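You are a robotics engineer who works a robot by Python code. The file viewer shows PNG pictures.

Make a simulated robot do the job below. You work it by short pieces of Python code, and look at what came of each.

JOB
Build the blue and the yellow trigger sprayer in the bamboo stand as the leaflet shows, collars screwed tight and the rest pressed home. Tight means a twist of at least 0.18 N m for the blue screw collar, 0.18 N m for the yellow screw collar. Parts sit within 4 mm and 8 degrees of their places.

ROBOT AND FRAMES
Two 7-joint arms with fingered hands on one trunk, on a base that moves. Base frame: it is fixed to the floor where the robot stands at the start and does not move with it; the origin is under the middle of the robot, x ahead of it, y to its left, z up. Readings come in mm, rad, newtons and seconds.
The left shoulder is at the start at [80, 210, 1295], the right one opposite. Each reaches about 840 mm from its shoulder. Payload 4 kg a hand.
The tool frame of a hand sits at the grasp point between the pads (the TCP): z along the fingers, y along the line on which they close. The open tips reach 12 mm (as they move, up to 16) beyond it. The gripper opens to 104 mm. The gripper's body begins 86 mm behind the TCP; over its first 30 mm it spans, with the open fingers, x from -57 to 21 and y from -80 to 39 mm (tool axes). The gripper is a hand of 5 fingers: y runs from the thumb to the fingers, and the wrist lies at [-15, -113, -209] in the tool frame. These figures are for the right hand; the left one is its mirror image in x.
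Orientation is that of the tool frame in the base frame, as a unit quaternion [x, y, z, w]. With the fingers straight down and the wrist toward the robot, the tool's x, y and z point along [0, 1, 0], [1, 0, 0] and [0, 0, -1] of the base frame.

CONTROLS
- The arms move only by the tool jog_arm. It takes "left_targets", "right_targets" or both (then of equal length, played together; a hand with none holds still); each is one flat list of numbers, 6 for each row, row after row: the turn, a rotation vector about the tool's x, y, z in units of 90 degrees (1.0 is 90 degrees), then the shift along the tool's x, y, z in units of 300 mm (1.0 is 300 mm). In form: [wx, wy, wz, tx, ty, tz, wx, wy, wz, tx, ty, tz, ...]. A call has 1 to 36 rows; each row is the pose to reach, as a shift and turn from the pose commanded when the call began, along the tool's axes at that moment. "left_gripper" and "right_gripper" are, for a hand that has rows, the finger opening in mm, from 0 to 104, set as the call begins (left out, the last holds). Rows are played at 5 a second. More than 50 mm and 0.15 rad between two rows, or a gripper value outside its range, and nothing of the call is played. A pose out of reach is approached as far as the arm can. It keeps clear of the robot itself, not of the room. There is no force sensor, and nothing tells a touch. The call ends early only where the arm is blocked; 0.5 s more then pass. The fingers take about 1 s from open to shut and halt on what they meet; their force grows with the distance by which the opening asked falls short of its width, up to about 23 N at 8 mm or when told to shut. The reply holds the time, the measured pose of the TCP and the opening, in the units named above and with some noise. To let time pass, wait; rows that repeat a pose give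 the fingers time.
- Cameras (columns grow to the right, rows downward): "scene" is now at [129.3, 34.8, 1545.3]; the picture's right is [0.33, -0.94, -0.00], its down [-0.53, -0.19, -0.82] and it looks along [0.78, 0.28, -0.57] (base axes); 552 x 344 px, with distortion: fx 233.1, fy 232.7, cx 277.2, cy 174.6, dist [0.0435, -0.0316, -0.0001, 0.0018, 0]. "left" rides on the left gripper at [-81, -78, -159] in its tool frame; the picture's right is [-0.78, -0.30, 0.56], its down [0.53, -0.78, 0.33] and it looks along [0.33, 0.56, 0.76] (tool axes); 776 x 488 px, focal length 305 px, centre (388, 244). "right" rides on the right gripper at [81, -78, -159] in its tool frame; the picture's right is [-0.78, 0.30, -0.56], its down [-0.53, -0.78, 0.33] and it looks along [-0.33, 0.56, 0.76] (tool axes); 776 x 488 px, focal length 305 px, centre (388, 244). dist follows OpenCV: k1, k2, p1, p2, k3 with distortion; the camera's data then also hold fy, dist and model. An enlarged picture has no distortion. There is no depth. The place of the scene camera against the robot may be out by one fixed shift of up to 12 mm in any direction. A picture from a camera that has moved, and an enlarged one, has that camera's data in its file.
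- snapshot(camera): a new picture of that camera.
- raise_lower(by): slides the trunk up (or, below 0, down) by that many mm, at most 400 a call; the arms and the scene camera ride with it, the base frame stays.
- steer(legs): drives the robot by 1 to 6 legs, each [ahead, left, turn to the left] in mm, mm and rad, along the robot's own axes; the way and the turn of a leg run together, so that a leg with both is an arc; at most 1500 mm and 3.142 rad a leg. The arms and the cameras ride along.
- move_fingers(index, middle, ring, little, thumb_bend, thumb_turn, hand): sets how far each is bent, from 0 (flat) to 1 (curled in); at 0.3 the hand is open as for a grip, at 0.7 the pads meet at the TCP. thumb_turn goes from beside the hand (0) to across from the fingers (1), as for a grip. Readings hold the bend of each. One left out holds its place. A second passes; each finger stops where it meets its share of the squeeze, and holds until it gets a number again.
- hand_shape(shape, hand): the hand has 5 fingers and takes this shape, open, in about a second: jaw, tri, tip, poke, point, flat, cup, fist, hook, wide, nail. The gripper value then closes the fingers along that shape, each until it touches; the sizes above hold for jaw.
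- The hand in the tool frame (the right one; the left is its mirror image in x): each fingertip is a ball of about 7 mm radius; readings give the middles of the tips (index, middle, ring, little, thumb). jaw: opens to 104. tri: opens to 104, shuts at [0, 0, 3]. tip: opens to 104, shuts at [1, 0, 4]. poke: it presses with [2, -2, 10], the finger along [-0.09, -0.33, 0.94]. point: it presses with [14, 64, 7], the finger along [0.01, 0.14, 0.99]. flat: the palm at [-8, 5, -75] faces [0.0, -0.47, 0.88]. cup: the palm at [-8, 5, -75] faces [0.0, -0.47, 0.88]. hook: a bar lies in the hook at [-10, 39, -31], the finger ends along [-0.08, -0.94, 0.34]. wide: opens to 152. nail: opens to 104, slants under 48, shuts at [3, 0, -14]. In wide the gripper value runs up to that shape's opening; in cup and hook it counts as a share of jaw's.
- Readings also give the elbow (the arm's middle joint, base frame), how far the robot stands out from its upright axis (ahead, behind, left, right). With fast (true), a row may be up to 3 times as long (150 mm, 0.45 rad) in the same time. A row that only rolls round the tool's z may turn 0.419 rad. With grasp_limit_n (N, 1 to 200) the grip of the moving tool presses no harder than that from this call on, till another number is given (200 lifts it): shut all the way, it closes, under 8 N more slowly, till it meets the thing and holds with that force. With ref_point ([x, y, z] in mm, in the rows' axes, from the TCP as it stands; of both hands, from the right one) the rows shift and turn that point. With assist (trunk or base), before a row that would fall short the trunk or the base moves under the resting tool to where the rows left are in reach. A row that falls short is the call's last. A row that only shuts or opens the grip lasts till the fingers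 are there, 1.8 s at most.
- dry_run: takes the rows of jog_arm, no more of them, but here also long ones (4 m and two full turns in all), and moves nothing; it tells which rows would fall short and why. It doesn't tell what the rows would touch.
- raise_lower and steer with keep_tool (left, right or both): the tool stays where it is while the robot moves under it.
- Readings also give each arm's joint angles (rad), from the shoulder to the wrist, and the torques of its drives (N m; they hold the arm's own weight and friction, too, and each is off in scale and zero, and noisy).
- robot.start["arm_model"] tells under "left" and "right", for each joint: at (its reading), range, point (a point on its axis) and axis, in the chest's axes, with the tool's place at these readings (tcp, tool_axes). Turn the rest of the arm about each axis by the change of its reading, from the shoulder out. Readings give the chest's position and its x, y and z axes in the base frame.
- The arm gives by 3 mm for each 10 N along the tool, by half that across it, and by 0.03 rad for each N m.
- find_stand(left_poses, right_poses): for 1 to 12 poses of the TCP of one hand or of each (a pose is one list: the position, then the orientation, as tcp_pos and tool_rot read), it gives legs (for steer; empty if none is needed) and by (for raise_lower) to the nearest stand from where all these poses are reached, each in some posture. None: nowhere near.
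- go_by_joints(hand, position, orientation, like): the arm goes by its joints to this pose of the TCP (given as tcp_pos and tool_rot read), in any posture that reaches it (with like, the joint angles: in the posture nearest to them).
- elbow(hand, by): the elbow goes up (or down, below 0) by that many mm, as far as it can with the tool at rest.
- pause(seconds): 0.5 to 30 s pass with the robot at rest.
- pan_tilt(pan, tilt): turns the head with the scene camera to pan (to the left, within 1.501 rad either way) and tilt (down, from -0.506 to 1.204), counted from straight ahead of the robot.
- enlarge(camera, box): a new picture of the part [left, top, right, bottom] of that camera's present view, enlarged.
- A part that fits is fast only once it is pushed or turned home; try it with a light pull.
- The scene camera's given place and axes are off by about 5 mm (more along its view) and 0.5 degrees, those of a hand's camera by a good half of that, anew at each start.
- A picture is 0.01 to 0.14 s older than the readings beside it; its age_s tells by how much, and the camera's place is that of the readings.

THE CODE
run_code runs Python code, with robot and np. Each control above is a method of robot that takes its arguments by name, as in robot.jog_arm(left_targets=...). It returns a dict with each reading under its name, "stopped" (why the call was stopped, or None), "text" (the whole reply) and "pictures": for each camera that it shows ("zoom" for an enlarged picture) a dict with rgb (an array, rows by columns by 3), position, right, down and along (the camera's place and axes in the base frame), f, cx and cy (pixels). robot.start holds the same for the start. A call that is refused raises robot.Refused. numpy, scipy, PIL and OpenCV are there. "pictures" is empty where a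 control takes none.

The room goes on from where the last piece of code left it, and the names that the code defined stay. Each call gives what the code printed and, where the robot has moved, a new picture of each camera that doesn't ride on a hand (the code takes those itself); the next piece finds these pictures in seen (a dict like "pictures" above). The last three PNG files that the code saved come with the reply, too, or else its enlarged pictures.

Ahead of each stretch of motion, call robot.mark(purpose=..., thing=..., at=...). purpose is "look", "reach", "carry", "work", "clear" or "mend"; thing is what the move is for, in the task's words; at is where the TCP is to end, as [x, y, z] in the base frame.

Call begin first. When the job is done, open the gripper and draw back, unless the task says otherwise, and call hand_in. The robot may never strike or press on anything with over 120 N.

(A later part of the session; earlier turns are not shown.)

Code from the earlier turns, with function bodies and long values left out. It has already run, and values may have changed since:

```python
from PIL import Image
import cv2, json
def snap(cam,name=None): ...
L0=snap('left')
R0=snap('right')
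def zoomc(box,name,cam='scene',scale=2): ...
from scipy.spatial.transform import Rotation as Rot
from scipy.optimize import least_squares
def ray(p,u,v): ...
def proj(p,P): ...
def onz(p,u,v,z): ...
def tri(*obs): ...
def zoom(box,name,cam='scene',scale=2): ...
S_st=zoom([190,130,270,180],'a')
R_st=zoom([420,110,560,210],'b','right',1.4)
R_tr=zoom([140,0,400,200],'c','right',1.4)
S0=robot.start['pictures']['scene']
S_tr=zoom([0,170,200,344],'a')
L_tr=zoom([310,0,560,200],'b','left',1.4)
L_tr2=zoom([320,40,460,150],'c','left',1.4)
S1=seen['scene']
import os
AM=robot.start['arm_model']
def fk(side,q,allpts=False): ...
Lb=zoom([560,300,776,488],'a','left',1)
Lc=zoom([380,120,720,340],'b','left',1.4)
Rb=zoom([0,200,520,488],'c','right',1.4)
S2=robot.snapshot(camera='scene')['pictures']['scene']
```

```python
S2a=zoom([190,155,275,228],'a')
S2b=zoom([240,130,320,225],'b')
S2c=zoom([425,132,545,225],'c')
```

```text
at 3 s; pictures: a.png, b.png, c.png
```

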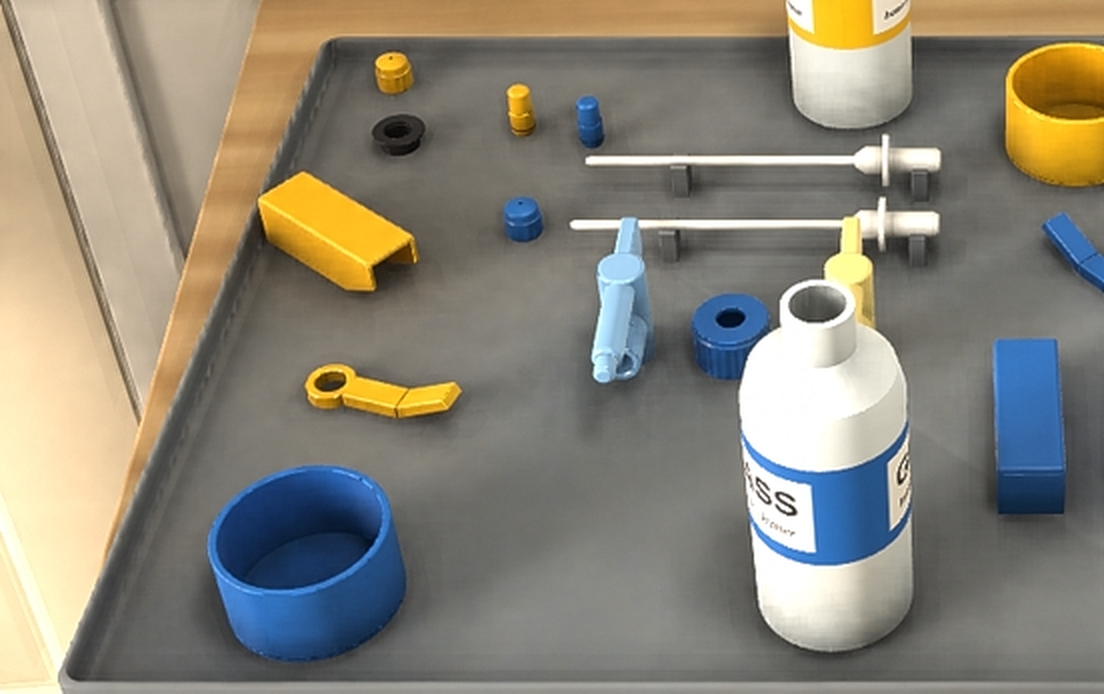

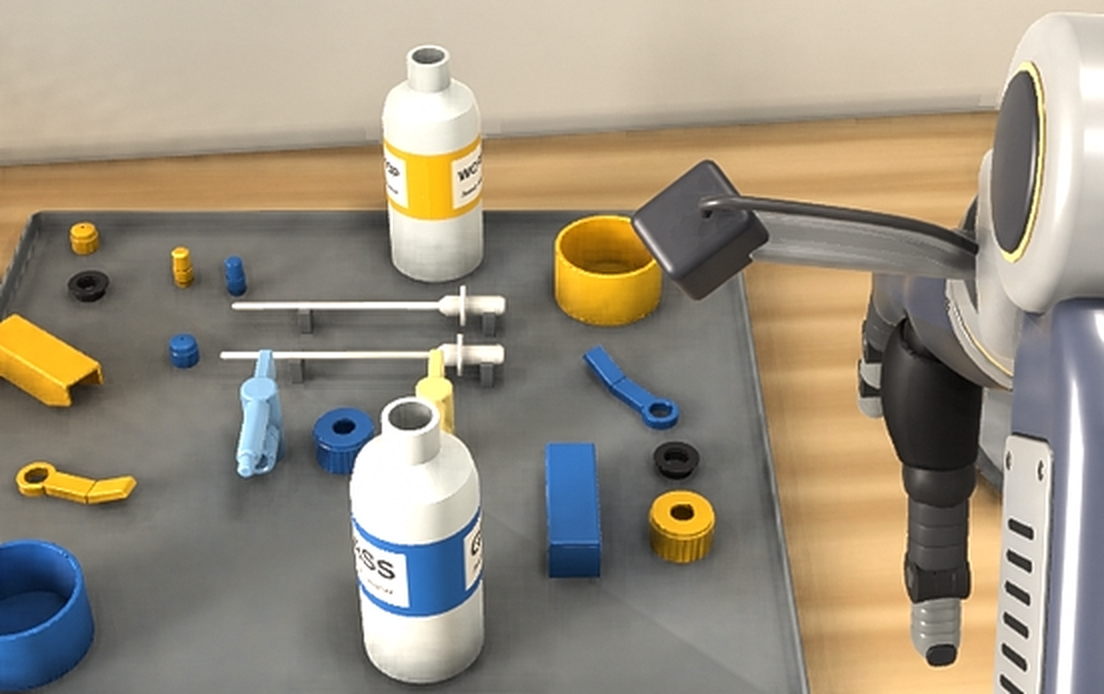

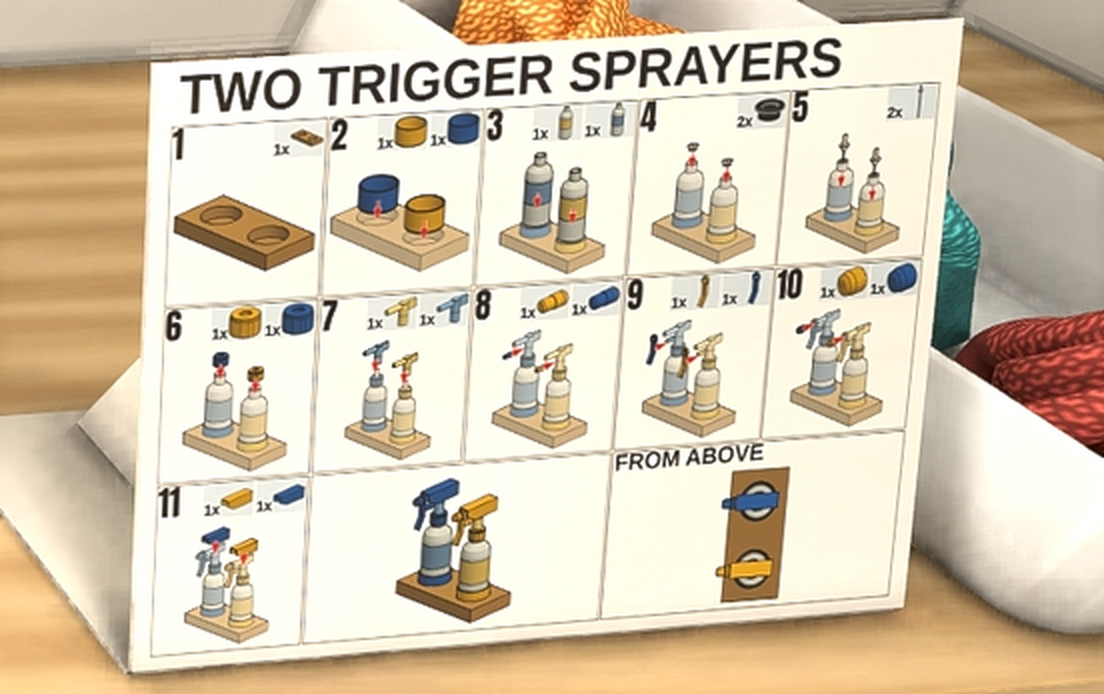

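```python
z=zoom([472,164,512,194],'a')
z=zoom([492,162,532,192],'b')
z=zoom([428,190,490,222],'c')
```

```text
at 3 s; pictures: a.png, b.png, c.png
```

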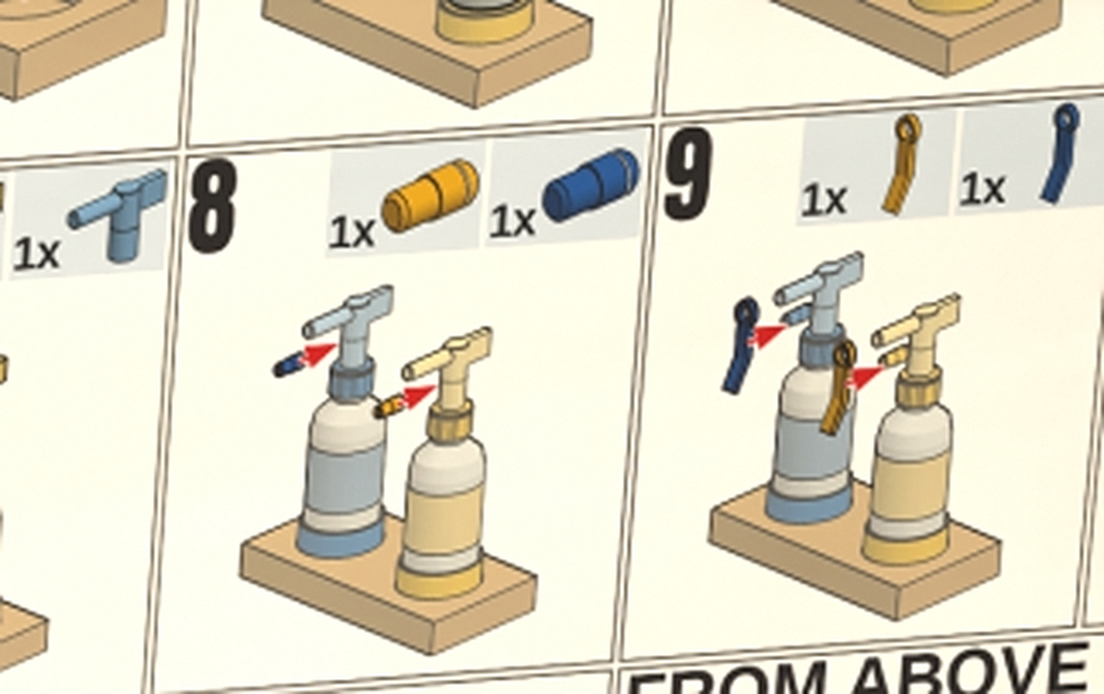

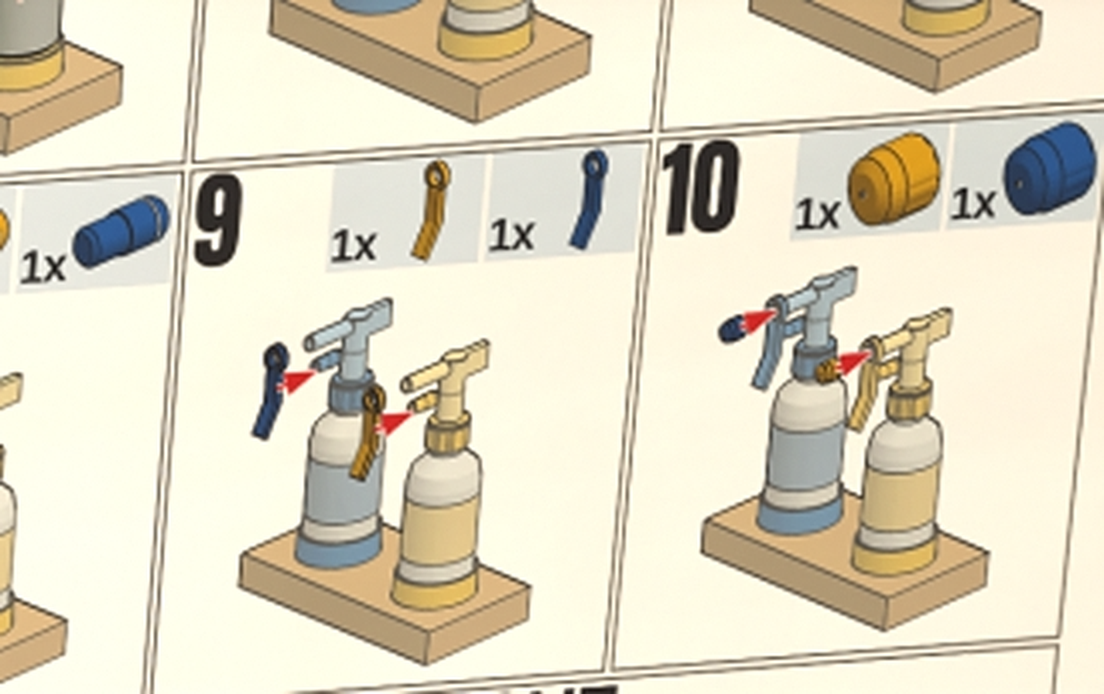

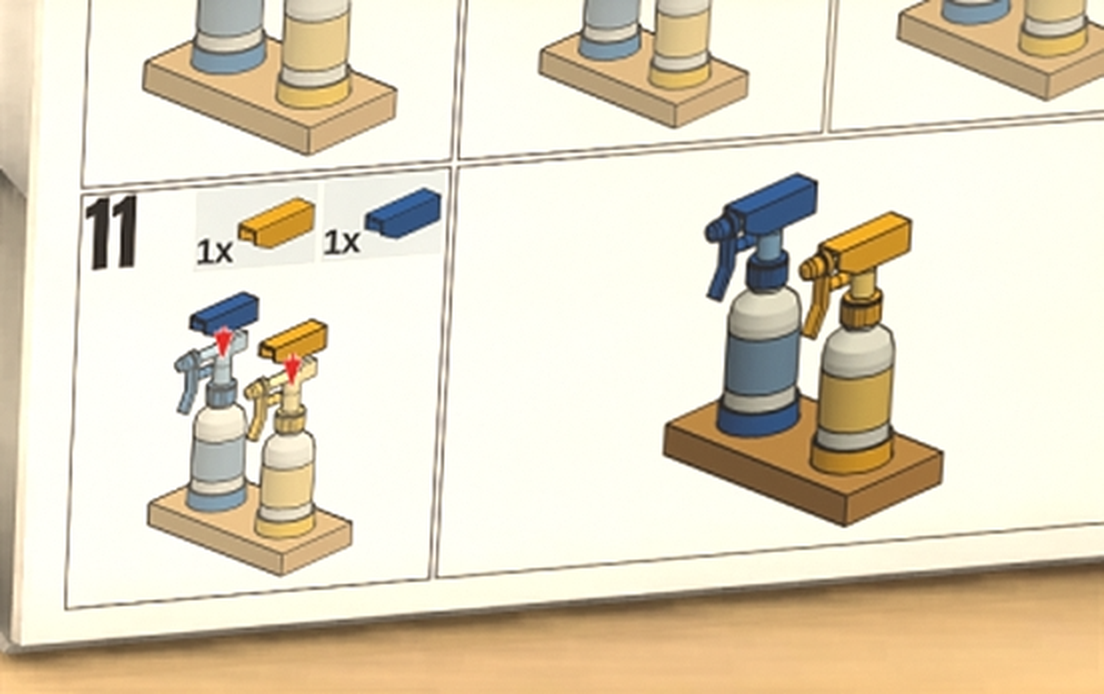

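```python
for cam in ('right','scene'):
  for i in range(4):
    r=robot.snapshot(camera=cam);p=r['pictures'][cam]
    print(p['position'],p['along'].tolist(),r.get('right_tcp_pos'),r.get('right_tool_rot'),r.get('t'),list(r.keys())[:5])
print(r['text'])
r=robot.enlarge(camera='right',box=[100,100,200,200]);print(r['text'],r['pictures']['zoom']['position'])
print([m for m in dir(robot) if not m.startswith('_')])
```

```text
[ 486.4  -23.6 1289.4] [0.5541, -0.3362, -0.7615] None None None ['stopped', 'text', 'taken', 'pictures']
[ 486.4  -23.6 1289.4] [0.5541, -0.3362, -0.7615] None None None ['stopped', 'text', 'taken', 'pictures']
[ 486.4  -23.6 1289.4] [0.5541, -0.3362, -0.7615] None None None ['stopped', 'text', 'taken', 'pictures']
[ 486.4  -23.6 1289.4] [0.5541, -0.3362, -0.7615] None None None ['stopped', 'text', 'taken', 'pictures']
[ 132.4    6.  1539.2] [0.7874, 0.0396, -0.6152] None None None ['stopped', 'text', 'taken', 'pictures']
[ 132.4    6.  1539.2] [0.7874, 0.0396, -0.6152] None None None ['stopped', 'text', 'taken', 'pictures']
[ 132.4    6.  1539.2] [0.7874, 0.0396, -0.6152] None None None ['stopped', 'text', 'taken', 'pictures']
[ 132.4    6.  1539.2] [0.7874, 0.0396, -0.6152] None None None ['stopped', 'text', 'taken', 'pictures']
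taken
4.88 times; it has an f, cx and cy of its own [ 486.4  -23.6 1289.4]
['Refused', 'start']
at 3 s; pictures: 042_zoom.png
```

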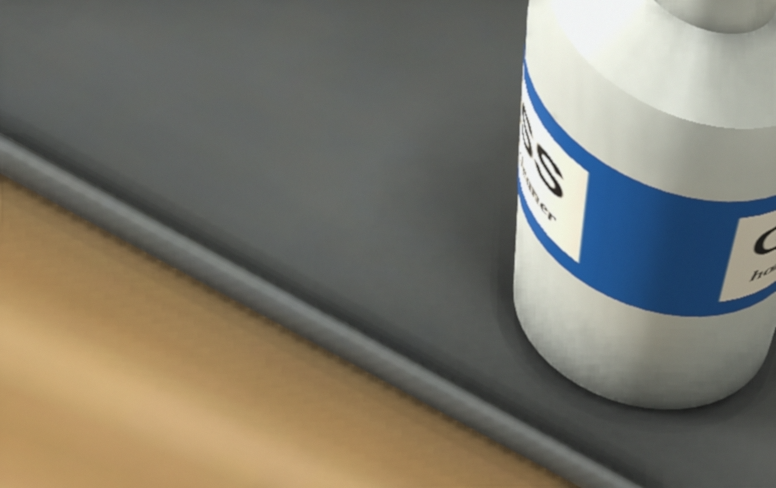

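```python
for p in (S0,S1,S2,S_st,S_tr,S2a,S2b): p['cam']='scene'; p['head']=0.0
for p in (L0,L_tr,L_tr2,Lb,Lc): p['cam']='left'
for p in (R0,R_st,R_tr,Rb): p['cam']='right'
CAL={'scene':np.zeros(9),'left':np.zeros(6),'right':np.zeros(6)}
def corr(p,cal=None):
    c=(cal or CAL)[p['cam']]
    M=np.array([p['right'],p['down'],p['along']]).T
    U,_,Vt=np.linalg.svd(M);M=U@Vt
    q=dict(p);pos=np.array(p['position'],float)+M@c[3:6]
    if p['cam']=='scene':
        pos=pos+Rot.from_rotvec([0,0,p.get('head',0)]).apply(c[6:9])
    M2=M@Rot.from_rotvec(np.radians(c[:3])).as_matrix()
    q['position']=pos;q['right'],q['down'],q['along']=M2.T
    return q
print(onz(Lb,490,149,0),onz(Lb,148,344,0),onz(Rb,203,538,0),onz(Rb,530,587,0),onz(Rb,760,621,0),onz(Lc,261,612,0))
OBS={
'bcollar':[(S2a,730,317),(S2b,344,427),(L_tr2,842,88)],
'ftip':[(S2a,586,161),(L_tr2,492,139),(R_tr,357,11),(S_tr,337,259)],
'ntip':[(S2a,571,225),(L_tr2,542,205),(R_tr,294,52),(S_tr,339,295)],
'bbtop':[(S2a,621,268),(L_tr2,663,127),(R_tr,285,116)],
'bbnoz':[(S2a,603,376),(L_tr2,760,247),(R_tr,186,200)],
'ynoz':[(S2a,393,58),(L_tr2,188,270)],
'bnoz':[(S2a,520,203),(L_tr2,462,243)],
'gasL':[(S2a,399,130),(L_tr2,263,325),(S_tr,204,294)],
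'ytrig':[(S2a,330,382),(L_tr2,432,588)],
'ycollar':[(S2b,682,512),(R_tr,703,608),(S_tr,699,240)],
'gasR':[(S2b,676,457),(R_tr,738,545),(S_tr,684,211)],
'btrig':[(S2b,660,410),(R_tr,757,486)],
'bmouth':[(S2a,818,302),(R_tr,363,280),(S_tr,480,273)],
'bs1':[(S2b,549,445),(R_tr,611,441)],'bs2':[(S2b,594,444),(R_tr,662,476)],'bs3':[(S2b,551,544),(R_tr,532,553)],
'st1':[(S_st,668,298),(R_st,768,621)],'st2':[(S_st,521,208),(R_st,762,428)],'sth':[(S_st,473,301),(R_st,678,454)],
'yboot':[(S2b,608,245),(R_tr,817,285)],'bboot':[(S2a,301,529),(L_tr,402,530)],
'tile':[(Lb,490,149),(Rb,203,538)],
}
def BA(OBS,extra=None):
    names=list(OBS);X0=np.array([tri(*[(corr(p),u,v) for p,u,v in OBS[n]])[0] for n in names])
    def unpack(x): return {'scene':x[:9],'left':x[9:15],'right':x[15:21]},dict(zip(names,x[21:].reshape(-1,3)))
    def res(x):
        cal,X=unpack(x);o=[];cache={}
        for n in names:
            for p,u,v in OBS[n]:
                if id(p) not in cache: cache[id(p)]=corr(p,cal)
                o+=list((proj(cache[id(p)],X[n])-[u,v])/1.5)
        o+=list(cal['scene']/[.4,.4,.4,3,3,5,5,5,5])+list(cal['left']/[.25,.25,.25,2,2,3])+list(cal['right']/[.25,.25,.25,2,2,3])
        if extra: o+=extra(X)
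        return np.array(o)
    s=least_squares(res,np.r_[CAL['scene'],CAL['left'],CAL['right'],X0.ravel()],loss='soft_l1',f_scale=2)
    return unpack(s.x)+(s,)
cal,X,s=BA(OBS,lambda X:[(X['gasL'][2]-X['gasR'][2])/.5,(X['bcollar'][2]-X['ycollar'][2])/.5,(X['ytrig'][2]-X['btrig'][2])/.5,(X['yboot'][2]-X['bboot'][2])/.7,X['tile'][2]/1,(X['ynoz'][2]-X['bnoz'][2])/.5,(X['st1'][2]-X['st2'][2])/.5,(X['st1'][2]-X['sth'][2])/.5])
print(cal,s.cost)
for n in X: print(n,X[n],[np.round(proj(corr(p,cal),X[n])-[u,v],1).tolist() for p,u,v in OBS[n]])
```

```text
[340.   63.1   0. ] [275.84 509.28   0.  ] [335.92  60.92   0.  ] [ 401.18 -384.27    0.  ] [ 467.44 -831.15    0.  ] [723.14 573.88   0.  ]
{'scene': array([ 0.01, -0.04,  0.32, -0.1 ,  1.16, -3.01,  3.62, -1.8 , -0.76]), 'left': array([-0.09,  0.06, -0.01,  0.19,  1.05, -0.2 ]), 'right': array([-0.03,  0.01,  0.07,  0.5 , -0.42, -0.49])} 10.496644772667857
bcollar [872.68 152.17 883.6 ] [[0.6, 0.6], [-0.2, -0.7], [-0.2, 0.2]]
ftip [990.44 239.91 879.43] [[0.3, -0.1], [-0.1, 0.1], [-0.2, -0.0], [0.3, -0.0]]
ntip [939.75 237.74 879.71] [[-0.1, 0.2], [-0.0, 0.0], [-0.2, 0.1], [0.1, -0.9]]
bbtop [868.42 197.76 914.47] [[-0.2, 0.2], [-0.2, -0.1], [0.1, 0.2]]
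bbnoz [808.04 195.79 906.9 ] [[-0.7, -1.2], [0.6, 0.2], [-0.0, 0.3]]
ynoz [1075.8   358.96  878.29] [[-1.0, 0.4], [0.2, -0.8]]
bnoz [957.55 265.64 878.38] [[0.8, -0.4], [-0.1, 0.7]]
gasL [1024.41  343.43  869.77] [[0.1, 0.4], [-0.7, -0.2], [0.6, 0.6]]
ytrig [834.86 325.5  873.22] [[-0.6, -1.0], [0.8, 0.2]]
ycollar [810.19 -43.44 883.55] [[0.6, -0.3], [-0.1, 0.7], [-2.3, -0.2]]
gasR [869.33 -41.7  869.79] [[0.2, 0.4], [0.6, -0.6], [-0.1, 1.3]]
btrig [907.39 -32.98 873.21] [[0.7, -0.2], [-0.6, -0.2]]
bmouth [ 727.88   91.1  1020.22] [[0.3, 0.8], [0.1, -0.6], [0.1, -0.3]]
bs1 [855.08  32.19 889.86] [[-0.7, -0.6], [0.2, 0.6]]
bs2 [860.41   6.   886.25] [[0.4, 0.2], [-0.1, -0.3]]
bs3 [774.28  27.79 891.85] [[-0.5, -0.3], [0.2, 0.4]]
st1 [1171.28 -544.04  887.13] [[0.2, 1.5], [1.2, -0.9]]
st2 [1279.12 -530.19  887.07] [[-1.4, -1.6], [-0.4, 2.1]]
sth [1216.4  -479.5   887.22] [[0.9, -0.0], [-0.7, -0.7]]
yboot [1036.71    0.65  900.81] [[0.2, 0.8], [0.3, -0.6]]
bboot [721.16 299.51 900.81] [[0.4, 0.6], [-0.8, -0.3]]
tile [336.88  62.55  -0.02] [[0.4, -0.0], [-0.3, -0.6]]
at 3 s; pictures: none, as the robot has not moved
```

```python
CAL.update(cal)
TH=np.radians(8.3);U=np.array([np.cos(TH),np.sin(TH),0]);V=np.array([-np.sin(TH),np.cos(TH),0]);Z=np.array([0,0,1.])
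def uv(P): P=np.array(P);return np.array([P@U,P@V,P[2]])
def xy(u,v,z): return u*U+v*V+z*Z
c=corr
print('top corner',uv(onz(c(Lc),103,471,856)),uv(onz(c(Lc),640,30,856)))
print('leg foot',uv(onz(c(Lc),452,630,0)),uv(onz(c(Lc),471,616,0)))
print('low shelf corner',[uv(x) if i==0 else x for i,x in enumerate(tri((c(Lc),464,610),(c(Rb),118,265)))])
print('mid shelf corner',[uv(x) if i==0 else x for i,x in enumerate(tri((c(Lc),381,554),(c(Rb),27,190)))])
print('back edge',uv(onz(c(R_st),225,0,856)),uv(onz(c(R_st),1060,683,856)),uv(onz(c(L_tr2),10,355,856)))
for u,v in [(362,314),(378,120),(768,621),(762,428),(474,293),(678,454)]: print('stand',uv(onz(c(R_st),u,v,887)))
print('stand foot',uv(onz(c(R_st),310,350,856)),uv(onz(c(S_st),675,358,856)))
for n in X: print(n,uv(X[n]))
print('ybottle',uv(onz(c(S2b),428,56,1020)))
print('leaflet',uv(onz(c(S2c),132,671,856)),uv(onz(c(S2c),903,608,856)),uv(onz(c(S_st),882,690,857)))
print('leaflet top',uv(tri((c(S2c),151,61),(c(S_st),912,47),(c(R0),622,244))[0]))
print('base',[onz(c(Lb),u,v,250) for u,v in [(535,245),(776,165),(492,460)]])
```

```text
top corner [599.72 284.88 856.  ] [598.12  -2.83 856.  ]
leg foot [641.68 279.97   0.  ] [642.53 252.35   0.  ]
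low shelf corner [array([629.51, 247.4 , 105.64]), [1.3, 1.3]]
mid shelf corner [array([631.26, 249.61, 416.88]), [0.6, 0.6]]
back edge [1240.17 -411.69  856.  ] [ 1236.51 -1003.17   856.  ] [1233.86  285.44  856.  ]
stand [1079.85 -470.07  887.  ]
stand [1188.13 -470.25  887.  ]
stand [1079.67 -706.78  887.  ]
stand [1190.83 -709.76  887.  ]
stand [1135.14 -527.42  887.  ]
stand [1134.74 -650.84  887.  ]
stand foot [1087.77 -474.18  856.  ] [1085.43 -710.69  856.  ]
bcollar [885.51  24.59 883.6 ]
ftip [1014.7    94.43  879.43]
ntip [964.23  99.59 879.71]
bbtop [887.87  70.33 914.47]
bbnoz [827.84  77.09 906.9 ]
ynoz [1116.35  199.9   878.29]
bnoz [985.87 124.63 878.38]
gasL [1063.26  191.96  869.77]
ytrig [873.1  201.57 873.22]
ycollar [ 795.43 -159.95  883.55]
gasR [ 854.21 -166.76  869.79]
btrig [ 893.13 -163.62  873.21]
bmouth [ 733.4   -14.93 1020.22]
bs1 [850.77 -91.58 889.86]
bs2 [ 852.27 -118.27  886.25]
bs3 [770.18 -84.27 891.85]
st1 [1080.47 -707.43  887.13]
st2 [1189.18 -709.28  887.07]
sth [1134.44 -650.07  887.22]
yboot [1025.94 -149.01  900.81]
bboot [756.84 192.27 900.81]
tile [342.38  13.26  -0.02]
ybottle [1073.51  -39.42 1020.  ]
Traceback (most recent call last):
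  File "code16", line 16, in <module>
    print('leaflet',uv(onz(c(S2c),132,671,856)),uv(onz(c(S2c),903,608,856)),uv(onz(c(S_st),882,690,857)))
                           ~^^^^^
  File "code15", line 7, in corr
    c=(cal or CAL)[p['cam']]
                   ~^^^^^^^
KeyError: 'cam'
at 3 s; pictures: none, as the robot has not moved
```

```python
S2c['cam']='scene'
def zoom(box,name,cam='scene',scale=2):
    r=robot.enlarge(camera=cam,box=[int(round(b)) for b in box])
    z=dict(r['pictures']['zoom'])
    if scale!=1:
        im=Image.fromarray(z['rgb']);w,h=im.size;im=im.resize((int(w*scale),int(h*scale)),Image.LANCZOS)
        z['rgb']=np.array(im);z['f']*=scale;z['cx']=(z['cx']+.5)*scale-.5;z['cy']=(z['cy']+.5)*scale-.5
    z['cam']=cam;z['head']=HEADING
    if name: Image.fromarray(z['rgb']).save(name+'.png')
    return z
HEADING=0.0
print('leaflet',uv(onz(c(S2c),132,671,856)),uv(onz(c(S2c),903,608,856)),uv(onz(c(S_st),882,690,857)))
for zz in (1040,1060,1080,1100): print('top',uv(onz(c(S2c),151,61,zz)),uv(onz(c(S2c),963,17,zz)))
print('base',[onz(c(Lb),u,v,250) for u,v in [(535,245),(776,165),(492,460)]])
print('base',[tri((c(Lb),535,245),(c(Rb),75,625))])
print('shirt',uv(onz(c(R_st),65,305,880)),uv(onz(c(S_st),460,525,880)),uv(onz(c(S_st),770,683,880)),uv(onz(c(Rb),843,100,880)))
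for nm,p,pts,zz in [('pist',S2a,[(518,89),(588,101)],886),('ysh',S2a,[(259,199),(302,171),(413,237),(369,266)],889),('ybody',S2a,[(849,268)],914.5)]:
    print(nm,[uv(onz(c(p),u,v,zz)) for u,v in pts])
print(uv(tri((c(S2a),518,89),(c(L_tr2),349,150))[0]),uv(tri((c(S2a),588,101),(c(L_tr2),437,83))[0]))
```

```text
leaflet [ 658.25 -629.4   856.  ] [  657.96 -1053.5    856.  ] [ 847.19 -625.82  857.  ]
top [ 939.6  -743.29 1040.  ] [  938.77 -1249.83  1040.  ]
top [ 907.26 -714.12 1060.  ] [  906.46 -1200.38  1060.  ]
top [ 874.92 -684.96 1080.  ] [  874.16 -1150.93  1080.  ]
top [ 842.58 -655.79 1100.  ] [  841.85 -1101.48  1100.  ]
base [array([263.94, 114.38, 250.  ]), array([263.59, -55.11, 250.  ]), array([141.14, 238.85, 250.  ])]
base [(array([254.19, 102.96, 153.88]), [2.2, 2.2])]
shirt [ 996.64 -348.03  880.  ] [1009.67 -560.17  880.  ] [ 852.39 -582.22  880.  ] [ 835.9  -333.05  880.  ]
pist [array([1070.43,  130.44,  886.  ]), array([1056.21,   94.52,  886.  ])]
ysh [array([987.67, 246.47, 889.  ]), array([1007.84,  229.21,  889.  ]), array([951.21, 170.64, 889.  ]), array([931.99, 188.54, 889.  ])]
ybody [array([877.72, -29.25, 914.5 ])]
[1068.48  129.81  886.84] [1054.97   94.03  886.28]
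at 3 s; pictures: none, as the robot has not moved
```

```python
RB=Rot.from_rotvec([0,0,TH]).as_matrix()   # room -> base
def C(p,cal=None):
    q=corr(p,cal)
    for k in ('position','right','down','along'): q[k]=RB.T@q[k]
    return q
def unit(a): a=np.array(a,float);return a/np.linalg.norm(a)
ez=np.array([0,0,1.]);eu=np.array([1.,0,0]);ev=np.array([0,1.,0])
def circ(c,r,n=ez,N=72,a0=0,a1=360):
    n=unit(n);a=np.cross(ev,n) if abs(n[1])<.9 else np.cross(n,ez);a=unit(a);b=np.cross(n,a)
    t=np.radians(np.linspace(a0,a1,N))
    return np.array(c,float)+r*(np.outer(np.cos(t),a)+np.outer(np.sin(t),b))
def draw(p,curves=(),pts=(),name='ov',q=None,col=(255,0,0)):
    q=q or C(p);im=np.ascontiguousarray(p['rgb']).copy()
    for cv in curves:
        for x,y in proj(q,cv): 
            if abs(x)<5000 and abs(y)<5000: cv2.circle(im,(int(x*16),int(y*16)),20,col,-1,cv2.LINE_AA,4)
    for P in pts:
        x,y=proj(q,P)
        if abs(x)<5000 and abs(y)<5000: cv2.drawMarker(im,(int(round(x)),int(round(y))),(0,255,0),cv2.MARKER_CROSS,14,1)
    if name: Image.fromarray(im).save(name+'.png')
    return im
def circ_from_px(views,c0,r0,n=ez,fix=()):
    """views: [(pic,[(u,v),..])]; fit centre and radius to rim pixels"""
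    n=unit(n);qs=[(C(p),np.array(px,float)) for p,px in views]
    x0=np.r_[c0,r0].astype(float);free=[i for i in range(4) if i not in fix]
    def res(xx):
        x=x0.copy();x[free]=xx;o=[]
        for q,px in qs:
            for u,v in px:
                o0,d=ray(q,u,v);P=o0+d*((x[:3]-o0)@n)/(d@n);o.append(np.linalg.norm(P-x[:3])-x[3])
        return o
    s=least_squares(res,x0[free]);x=x0.copy();x[free]=s.x
    return x,np.sqrt(np.mean(s.fun**2))
from scipy.ndimage import map_coordinates,gaussian_filter
def edges(p,pts3,w=6,q=None,sig=1.2,thr=2.0):
    q=q or C(p);px=proj(q,pts3);t=np.gradient(px,axis=0);nn=np.c_[t[:,1],-t[:,0]];nn/=np.linalg.norm(nn,axis=1)[:,None]
    if '_g' not in p: p['_g']=gaussian_filter(p['rgb'].astype(np.float32),(sig,sig,0))
    g=p['_g'];s=np.arange(-w-1,w+1.01,.5);out=[];H,W=g.shape[:2]
    for a,b in zip(px,nn):
        if not(w+2<a[0]<W-w-2 and w+2<a[1]<H-w-2): continue
        xs=a[0]+s*b[0];ys=a[1]+s*b[1]
        pr=np.stack([map_coordinates(g[...,k],[ys,xs],order=1) for k in range(3)],1)
        gr=np.linalg.norm(pr[2:]-pr[:-2],axis=1);ss=s[1:-1]
        i=int(np.argmax(gr*(1-.3*(ss/w)**2)))
        if 0<i<len(gr)-1 and gr[i]>thr:
            den=gr[i-1]-2*gr[i]+gr[i+1];d=0.5*(gr[i-1]-gr[i+1])/den if den<0 else 0
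            out.append(a+(ss[i]+.5*np.clip(d,-1,1))*b)
    return np.array(out)
def pxres(q,px,c,r,n):
    cv=proj(q,circ(c,r,n,181));a=cv[:-1];b=cv[1:];m=(a+b)/2
    i=np.argmin(((px[:,None]-m[None])**2).sum(2),1);t=b[i]-a[i];t/=np.linalg.norm(t,axis=1)[:,None]
    d=px-a[i];return d[:,0]*t[:,1]-d[:,1]*t[:,0]
def fitc(views,c0,r0,n=ez,fix=(),ws=(10,5,3),arc=(0,360)):
    x0=np.r_[c0,r0].astype(float);free=[i for i in range(4) if i not in fix];qs=[C(p) for p in views]
    for w in ws:
        E=[edges(p,circ(x0[:3],x0[3],n,90,*arc),w,q) for p,q in zip(views,qs)]
        def res(xx):
            x=x0.copy();x[free]=xx
            return np.concatenate([pxres(q,e,x[:3],x[3],n) for q,e in zip(qs,E) if len(e)])
        s=least_squares(res,x0[free],loss='cauchy',f_scale=1.0,diff_step=1e-5);x0[free]=s.x
    return x0,round(float(np.median(abs(s.fun))),2),E
x,e,E=fitc([R_st],[1135,-527.4,887],34,fix=(2,));print(x,e);h1=x
x,e,E=fitc([R_st,S_st],[1135,-650.5,887],34);print(x,e);h2=x
draw(R_st,[circ(h1[:3],h1[3]),circ(h2[:3],h2[3]),circ(h1[:3]-20*ez,h1[3],a0=-90,a1=90)],name='a')
x,e,E=fitc([S2a,L_tr],[756.8,192.3,900.8],33.5,ws=(4,3));print(x,e)
draw(S2a,[circ(x[:3],x[3]),circ([x[0],x[1],860],x[3],a0=90,a1=270)],name='b')
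```

```text
[1134.55 -526.92  887.     35.59] 0.33
[1132.31 -648.62  888.4    35.53] 0.33
[757.16 191.27 901.69  33.05] 0.86
at 3 s; pictures: a.png, b.png
```

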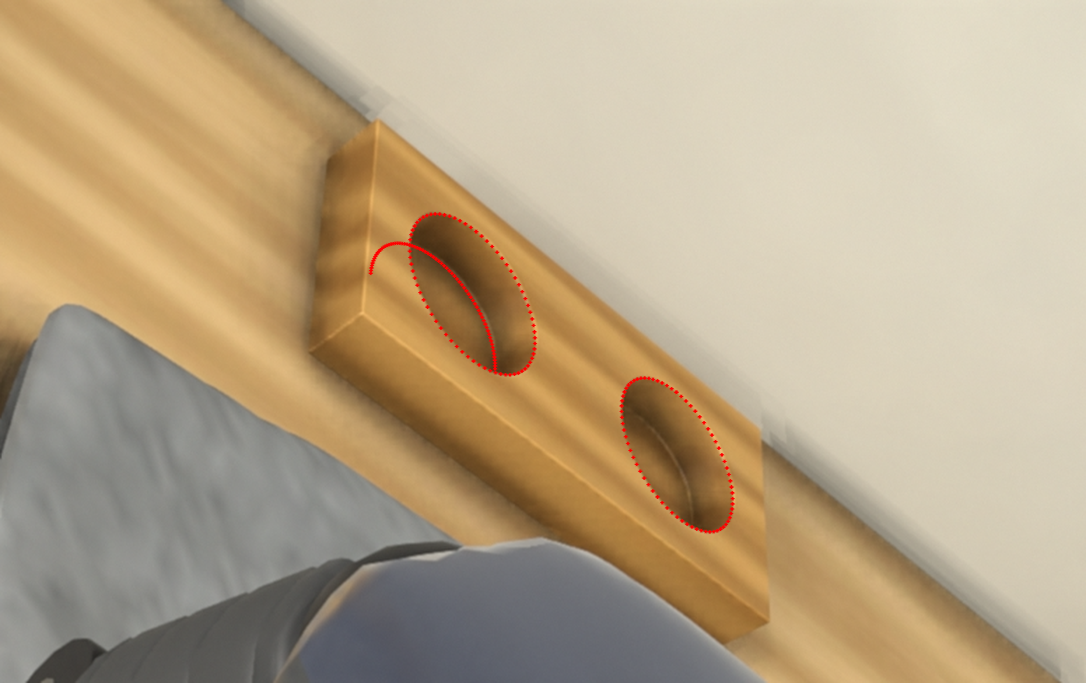

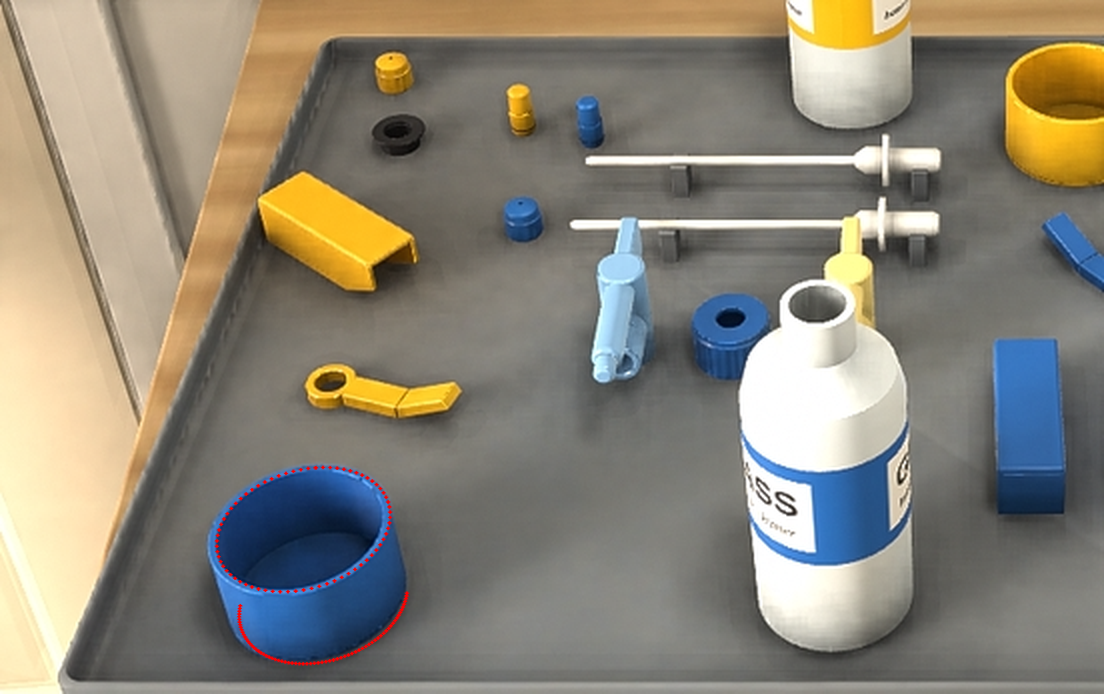

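```python
ST=dict(robot.start)
def upd(r):
    global HEADING
    for k,v in r.items():
        if k not in('pictures',): ST[k]=v
    HEADING=ST['robot x, y, heading'][2]
    if r.get('stopped'): print('STOPPED:',r['stopped'])
    return r
upd(robot.start)
def Rz(d): return Rot.from_rotvec([0,0,np.radians(d)]).as_matrix()
def Rax(a,d): return Rot.from_rotvec(unit(a)*np.radians(d)).as_matrix()
RD=np.array([[0,1,0],[1,0,0],[0,0,-1.]]).T
def down(yaw,pitch=0,roll=0):
    # yaw: azimuth of tool y in the room; pitch>0 tips the fingers forward; roll about tool y
    return Rz(yaw)@RD@Rax([1,0,0],-pitch)@Rax([0,1,0],roll)
def meas(side):
    return RB.T@np.array(ST[side+'_tcp_pos']),RB.T@Rot.from_quat(ST[side+'_tool_rot']).as_matrix()
def chest():
    return RB.T@np.array(ST['chest position']),RB.T@np.array(ST['chest axes']).T
def ik(side,P,R,q0,ch=None,it=60,w=None):
    cp,cR=ch or chest();Pt=cR.T@(P-cp);Rt=cR.T@R;q=np.array(q0,float);rg=np.array(AM[side]['range'])
    for _ in range(it):
        p,r,pts,axs=fk(side,q,True)
        e=np.r_[(Pt-p)/300,Rot.from_matrix(Rt@r.T).as_rotvec()]
        if np.linalg.norm(e)<1e-3: break
        J=np.r_[np.cross(axs,p-pts).T/300,axs.T];e=e*min(1,.3/np.linalg.norm(e));Wt=np.ones(7)
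        for _2 in range(3):
            Jw=J*Wt;dq=Wt*(Jw.T@np.linalg.solve(Jw@Jw.T+1e-3*np.eye(6),e))
            bad=((q+dq<rg[:,0]+.01)&(dq<0))|((q+dq>rg[:,1]-.01)&(dq>0))
            if not bad.any(): break
            Wt[bad]=0
        q=np.clip(q+dq,rg[:,0],rg[:,1])
    p,r,pts,axs=fk(side,q,True)
    err=np.linalg.norm(Pt-p)+300*np.linalg.norm(Rot.from_matrix(Rt@r.T).as_rotvec())
    return q,err,(pts@cR.T+cp)
def stance(u,v,hd,z): return np.array([u,v,z],float)+Rz(hd)@[3.5,1.5,0],Rz(hd)
q0=ST['left_joint angles']
def test(nm,P,R,ch,side='left',q0=q0):
    q,e,pts=ik(side,np.array(P,float),R,q0,ch,150);print(nm.ljust(10),'err %.0f'%e,q,'elbow',pts[3].round(),'wrist',pts[5].round());return q
print(down(0,20)[:,2])
for vs,zz in ((-330,1230),(-400,1230)):
    ch=stance(345,vs-92,-45,zz);print('--- shoulder v',vs,zz)
    test('holeB',[1135,-527,900],down(-19),ch);test('holeY',[1135,-650,900],down(-27),ch)
    test('topY',[1135,-650,1110],down(-27),ch);test('topY0',[1135,-650,1100],down(0),ch)
    test('yboot',[1026,-149,895],down(15),ch);test('ybottle',[1073,-39,1010],down(25),ch);test('bbottle',[733,-15,1010],down(50),ch)
    test('gasR',[854,-167,866],down(20),ch);test('gasL',[1063,192,866],down(45),ch);test('ycol',[795,-160,875],down(20),ch)
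    test('bbody',[888,70,905],down(45),ch)
    Rh=np.array([[0,0,-1],[0,1,0],[1,0,0.]]).T
    test('horizB',[1080,-527,1060],Rh,ch);test('horizY',[1080,-650,1060],Rh,ch)
```

```text
[ 0.34  0.   -0.94]
--- shoulder v -330 1230
holeB      err 0 [ 0.44  0.87  0.12  0.93 -0.04 -1.16 -0.09] elbow [ 753. -406. 1022.] wrist [1032. -476. 1109.]
holeY      err 0 [ 0.29  1.07  0.04  0.56 -0.03 -0.99 -0.  ] elbow [ 775. -451. 1070.] wrist [1041. -585. 1109.]
topY       err 0 [ 0.3   1.42  0.01  0.62 -0.02 -1.39  0.  ] elbow [ 811. -467. 1166.] wrist [1041. -585. 1319.]
topY0      err 0 [ 0.21  1.43 -0.01  0.55 -0.32 -1.43  0.53] elbow [ 799. -489. 1170.] wrist [1022. -635. 1309.]
yboot      err 0 [ 0.91  0.56  0.45  1.47 -0.04 -1.37 -0.32] elbow [ 696. -321.  967.] wrist [ 913. -164. 1104.]
ybottle    err 0 [ 1.2   1.    0.26  1.12 -0.11 -1.47 -0.22] elbow [ 775. -237. 1053.] wrist [ 964.  -73. 1219.]
bbottle    err 0 [ 1.71  0.48  0.29  2.12  0.08 -1.98 -0.3 ] elbow [ 630. -236.  956.] wrist [ 649.  -92. 1219.]
gasR       err 0 [ 0.86 -0.03  0.54  2.03  0.17 -1.38 -0.24] elbow [ 526. -342.  931.] wrist [ 742. -192. 1075.]
gasL       err 94 [ 1.75  1.01 -0.46  0.63  0.29 -0.84  0.14] elbow [ 683. -125. 1055.] wrist [ 918.   62. 1079.]
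ycol       err 0 [ 0.92 -0.19  0.62  2.17  0.33 -1.4  -0.32] elbow [ 480. -352.  939.] wrist [ 683. -185. 1084.]
bbody      err 0 [ 1.31  0.66  0.62  1.42 -0.15 -1.36 -0.39] elbow [ 706. -255.  984.] wrist [ 797.    0. 1114.]
horizB     err 0 [ 0.13  0.61 -0.2   1.14 -1.44 -1.49  2.97] elbow [ 678. -421.  974.] wrist [ 871. -640. 1045.]
horizY     err 162 [-0.3   0.78  0.41  0.72 -1.85 -1.47  2.98] elbow [ 636. -508. 1004.] wrist [ 846. -723.  991.]
--- shoulder v -400 1230
holeB      err 0 [ 0.54  0.82  0.17  1.03  0.02 -1.21 -0.25] elbow [ 749. -452. 1011.] wrist [1033. -476. 1109.]
holeY      err 0 [ 0.39  0.94  0.08  0.8   0.02 -1.1  -0.15] elbow [ 764. -491. 1039.] wrist [1040. -585. 1109.]
topY       err 0 [ 0.4   1.32  0.05  0.84  0.02 -1.52 -0.11] elbow [ 815. -507. 1136.] wrist [1041. -585. 1319.]
topY0      err 0 [ 0.31  1.3   0.02  0.84 -0.29 -1.54  0.38] elbow [ 803. -529. 1131.] wrist [1022. -635. 1309.]
yboot      err 0 [ 1.06  0.67  0.49  1.32 -0.01 -1.35 -0.5 ] elbow [ 721. -363.  985.] wrist [ 913. -164. 1104.]
ybottle    err 0 [ 1.38  1.12  0.18  0.87  0.01 -1.36 -0.29] elbow [ 770. -258. 1082.] wrist [ 964.  -73. 1219.]
bbottle    err 0 [ 1.85  0.61  0.25  1.87  0.12 -1.88 -0.37] elbow [ 631. -265.  974.] wrist [ 649.  -92. 1219.]
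gasR       err 0 [ 1.01  0.16  0.67  1.88  0.23 -1.45 -0.53] elbow [ 586. -405.  932.] wrist [ 742. -192. 1075.]
gasL       err 147 [ 1.82  1.05 -0.52  0.58  0.37 -0.76  0.08] elbow [ 671. -179. 1065.] wrist [ 895.   21. 1081.]
ycol       err 0 [ 1.06  0.07  0.78  1.99  0.35 -1.53 -0.63] elbow [ 561. -412.  930.] wrist [ 683. -185. 1084.]
bbody      err 0 [ 1.5   0.83  0.58  1.14 -0.14 -1.27 -0.47] elbow [ 717. -272. 1015.] wrist [ 797.    0. 1114.]
horizB     err 0 [ 0.48  0.49 -0.49  1.36 -1.31 -1.45  2.91] elbow [ 675. -430.  958.] wrist [ 871. -640. 1045.]
horizY     err 15 [-0.13  0.72  0.14  0.98 -1.63 -1.44  2.98] elbow [ 660. -547.  992.] wrist [ 866. -758. 1050.]
at 3 s; pictures: none, as the robot has not moved
```

```python
CMD={}
def sync(side=None):
    for s in ([side] if side else ['left','right']): CMD[s]=meas(s)
sync()
def rv(R): return Rot.from_matrix(R).as_rotvec()
def Rv(w): return Rot.from_rotvec(w).as_matrix()
def dense(start,wps,blend=30):
    pts=[start]+[(np.array(p,float),r) for p,r in wps];Ps=[];Qs=[];seg=[]
    for (p0,r0),(p1,r1) in zip(pts[:-1],pts[1:]):
        w=rv(r0.T@r1);L=max(np.linalg.norm(p1-p0),np.linalg.norm(w)*320);n=max(2,int(L/.5))
        t=np.arange(n)/n
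        Ps.append(p0+np.outer(t,p1-p0));Qs.append((Rot.from_matrix(r0)*Rot.from_rotvec(np.outer(t,w))).as_quat())
    Ps=np.vstack(Ps+[pts[-1][0][None]]);Qs=np.vstack(Qs+[Rot.from_matrix(pts[-1][1]).as_quat()[None]])
    for i in range(1,len(Qs)):
        if Qs[i]@Qs[i-1]<0: Qs[i]*=-1
    A=np.c_[Ps,Qs]
    if blend and len(wps)>1:
        cs=np.vstack([np.zeros(7),np.cumsum(A,0)]);i=np.arange(len(A));k=np.minimum(np.minimum(i,len(A)-1-i),int(blend*2))
        A=(cs[i+k+1]-cs[i-k])/(2*k+1)[:,None]
    A[:,3:]/=np.linalg.norm(A[:,3:],axis=1)[:,None]
    d=np.maximum(np.linalg.norm(np.diff(A[:,:3],axis=0),axis=1),2*np.linalg.norm(np.diff(A[:,3:],axis=0),axis=1)*320)
    return A,np.r_[0,np.cumsum(d+1e-9)]
def prof(L,v,v0=12,v1=6,acc=12):
    s=[0];
    while s[-1]<L-1e-6:
        rem=L-s[-1];st=min(v,np.sqrt(v0**2+2*acc*s[-1]),np.sqrt(v1**2+1.2*acc*rem));s.append(s[-1]+st)
    s=np.array(s[1:]);return s/s[-1]
def sample(A,S,fr):
    B=np.stack([np.interp(fr*S[-1],S,A[:,k]) for k in range(7)],1)
    return [(b[:3],Rot.from_quat(b[3:]).as_matrix()) for b in B]
def rows(side,poses,base=None):
    p0,r0=base or CMD[side]
    return [float(round(x,6)) for p,r in poses for x in np.r_[rv(r0.T@r)/(np.pi/2),r0.T@(p-p0)/300]]
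def plan(left=None,right=None,v=45,blend=30,v0=12,v1=6):
    D={s:dense(CMD[s],w,blend) for s,w in (('left',left),('right',right)) if w}
    L=max(d[1][-1] for d in D.values());fr=prof(max(L,.01),v,min(v0,v),min(v1,v))
    return {s:sample(*d,fr) for s,d in D.items()}
def predict(side,poses,show=True,ch=None,q=None):
    q=ST[side+'_joint angles'] if q is None else q;out=[]
    for p,r in poses:
        q,e,pts=ik(side,p,r,q,ch);out.append((q,e,pts[3],pts[5]))
    if show:
        for i in sorted(set(list(range(0,len(out),max(1,len(out)//4)))+[len(out)-1])): print(' ',i,'err %.0f'%out[i][1],out[i][0],'elb',out[i][2].round(),'wr',out[i][3].round())
    return out
def dry(pl):
    n=len(next(iter(pl.values())));idx=sorted(set(np.linspace(0,n-1,min(n,36)).round().astype(int)))
    r=robot.dry_run(**{s+'_targets':rows(s,[P[i] for i in idx]) for s,P in pl.items()});print(n,'rows;',r['text'])
def state(side='left'):
    p,r=meas(side);cp,cr=CMD[side]
    print('t',ST['t'],side,'tcp',p.round(1),'meas-cmd',(p-cp).round(1),'rot',np.degrees(rv(r@cr.T)).round(2),'open',ST[side+'_opening'],'q',ST[side+'_joint angles'],'elb',(RB.T@ST[side+'_elbow']).round(),'chest z',ST['chest position'][2])
def play(pl,quiet=False,**kw):
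    n=len(next(iter(pl.values())));k=int(np.ceil(n/36));cuts=np.linspace(0,n,k+1).round().astype(int)
    for a,b in zip(cuts[:-1],cuts[1:]):
        r=upd(robot.jog_arm(**{s+'_targets':rows(s,P[a:b]) for s,P in pl.items()},**kw));kw={k_:v for k_,v in kw.items() if 'gripper' not in k_}
        for s,P in pl.items(): CMD[s]=P[b-1]
        if r['stopped']: print(r['text']);break
    if not quiet:
        for s in pl: state(s)
    return r
def mark(purpose,thing,P): robot.mark(purpose=purpose,thing=thing,at=[round(float(x),1) for x in RB@np.array(P,float)])
# right hand parking pose, defined in the work stance
def shake(side,az,pitch=0,roll=0):
    # az: azimuth of tool z; index finger uppermost
    x=ez if side=='right' else -ez;z=eu;R=np.array([x,np.cross(z,x),z]).T
    return Rz(az)@Rax(ev,pitch)@R@Rax(ez,roll)
WC=np.array([345,-472,0.]);WH=-45
Robs=Rax(Rz(27)@ev,28)@shake('right',27+37);wr=np.array([450,-880,1290.]);Pobs=wr-Robs@[-15,-113,-209]
print(Pobs)
def handcam(side,P,R):
    s=1 if side=='right' else -1;p=R0 if side=='right' else L0
    Rt=Rot.from_quat(robot.start[side+'_tool_rot']).as_matrix()
    return dict(position=P+R@[81*s,-78,-159],right=R@Rt.T@p['right'],down=R@Rt.T@p['down'],along=R@Rt.T@p['along'],f=305.1,cx=388,cy=244)
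hc=handcam('right',Pobs,Robs);print(hc['position'],proj(hc,[[1135,-527,887],[1135,-650,887],[1135,-650,1100],[1135,-527,1100]]))
test('obs',Pobs,Robs,stance(*WC[:2],WH,1294),'right',ST['right_joint angles'])
Pr=Rz(-8.3-WH)@(Pobs-WC);Rr=Rz(-8.3-WH)@Robs;print(Pr)
pl=plan(left=[([750,191.5,1000],down(-8.3))],right=[(Pr,Rr)])
dry(pl);predict('right',pl['right']);predict('left',pl['left']);
```

```text
[ 624.96 -750.97 1192.96]
[ 537.17 -833.18 1346.13] [[331.14 199.04]
 [367.17 170.  ]
 [300.58 109.42]
 [259.72 149.44]]
obs        err 0 [-0.97  1.85  1.77  2.03 -0.91 -1.98 -0.64] elbow [ 532. -606. 1383.] wrist [ 450. -880. 1290.]
[ 391.19  -56.37 1192.96]
12 rows; every row is in reach
left fingertips at the last pose, as now bent (base frame): [[771.0, 290.0, 997.0], [772.0, 307.0, 996.0], [773.0, 324.0, 1000.0], [770.0, 339.0, 1019.0], [654.0, 296.0, 998.0]]
right fingertips at the last pose, as now bent (base frame): [[447.0, 20.0, 1182.0], [445.0, 14.0, 1166.0], [444.0, 3.0, 1153.0], [447.0, -21.0, 1147.0], [339.0, -13.0, 1210.0]]
  0 err 0 [-0.47  0.91  0.33  1.64 -0.34 -1.84 -0.03] elb [ 260. -141. 1095.] wr [ 426. -188. 1341.]
  3 err 0 [-0.76  1.1   0.83  1.73 -0.52 -1.92 -0.22] elb [ 254.  -56. 1146.] wr [ 402. -217. 1353.]
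  6 err 0 [-0.95  1.47  1.32  1.87 -0.74 -1.98 -0.44] elb [ 242.    9. 1259.] wr [ 368. -252. 1339.]
  9 err 0 [-0.98  1.79  1.68  1.99 -0.9  -1.97 -0.61] elb [ 231.   11. 1361.] wr [ 337. -265. 1304.]
  11 err 0 [-0.97  1.85  1.77  2.03 -0.9  -1.99 -0.64] elb [ 230.    5. 1380.] wr [ 328. -265. 1290.]
  0 err 0 [ 0.36  0.46  0.06  2.12  0.24 -1.96 -0.26] elb [ 222.  220. 1016.] wr [ 359.  265. 1280.]
  3 err 0 [ 0.3   0.54  0.03  1.86  0.19 -1.78 -0.23] elb [ 245.  218. 1027.] wr [ 429.  255. 1263.]
  6 err 0 [ 0.25  0.72 -0.    1.43  0.15 -1.52 -0.2 ] elb [ 291.  216. 1056.] wr [ 530.  239. 1237.]
  9 err 0 [ 0.21  0.93 -0.01  0.97  0.14 -1.27 -0.2 ] elb [ 338.  212. 1099.] wr [ 615.  227. 1216.]
  11 err 0 [ 0.2   1.01 -0.01  0.8   0.14 -1.18 -0.2 ] elb [ 353.  211. 1119.] wr [ 640.  223. 1209.]
at 3 s; pictures: scene
```

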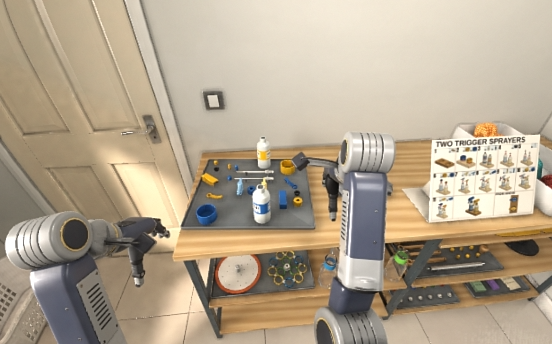

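```python
def snap(cam,name=None):
    z=dict(robot.snapshot(camera=cam)['pictures'][cam]);z['cam']=cam;z['head']=HEADING
    if name: Image.fromarray(z['rgb']).save(name+'.png')
    return z
def look(cam,P,half,name=None,scale=None,full=None):
    """enlarged picture round the room point P, about +-half mm"""
    full=full or snap(cam);q=C(full);x,y=proj(q,P);d=(np.array(P)-q['position'])@q['along']
    off=np.hypot(x-q['cx'],y-q['cy'])/q['f'];h=half*q['f']/d*np.sqrt(1+off**2)
    H,W=full['rgb'].shape[:2];h=max(h,H/12);w=h*W/H
    if h>=H/2: box=[0,0,W,H]
    else:
        x=np.clip(x,w,W-w);y=np.clip(y,h,H-h);box=[x-w,y-h,x+w,y+h]
    return zoom(box,name,cam,scale or (2 if cam=='scene' else 1.4))
def tips(side='left'):
    p,r=meas(side);return p+np.array(ST[side+'_fingertips'])@r.T
mark('reach','blue boot',[757,191.5,899])
upd(robot.hand_shape(shape='tri',hand='left'));print(ST['left_fingertips'],ST['left_bend'])
play(plan(left=[([750,191.5,985],down(-8.3))]))
A1=snap('left','a');A1z=look('left',[757,191.5,890],55,'b',full=A1)
```

```text
[[-7.7, 57.4, 1.9], [8.1, 59.3, 3.9], [24.7, -7.2, -51.0], [37.1, -9.3, -56.0], [-0.3, -58.9, 2.4]] [0.31, 0.3, 0.93, 0.93, 0.3, 0.97]
t 7.1 left tcp [746.1 191.8 984.1] meas-cmd [-3.9  0.3 -0.9] rot [-0.07  0.09 -0.  ] open 102.2 q [0.199, 0.972, -0.01, 0.827, 0.134, -1.162, -0.204] elb [ 345.  209. 1109.] chest z 1294.2
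at 7 s; pictures: scene, a.png, b.png
```

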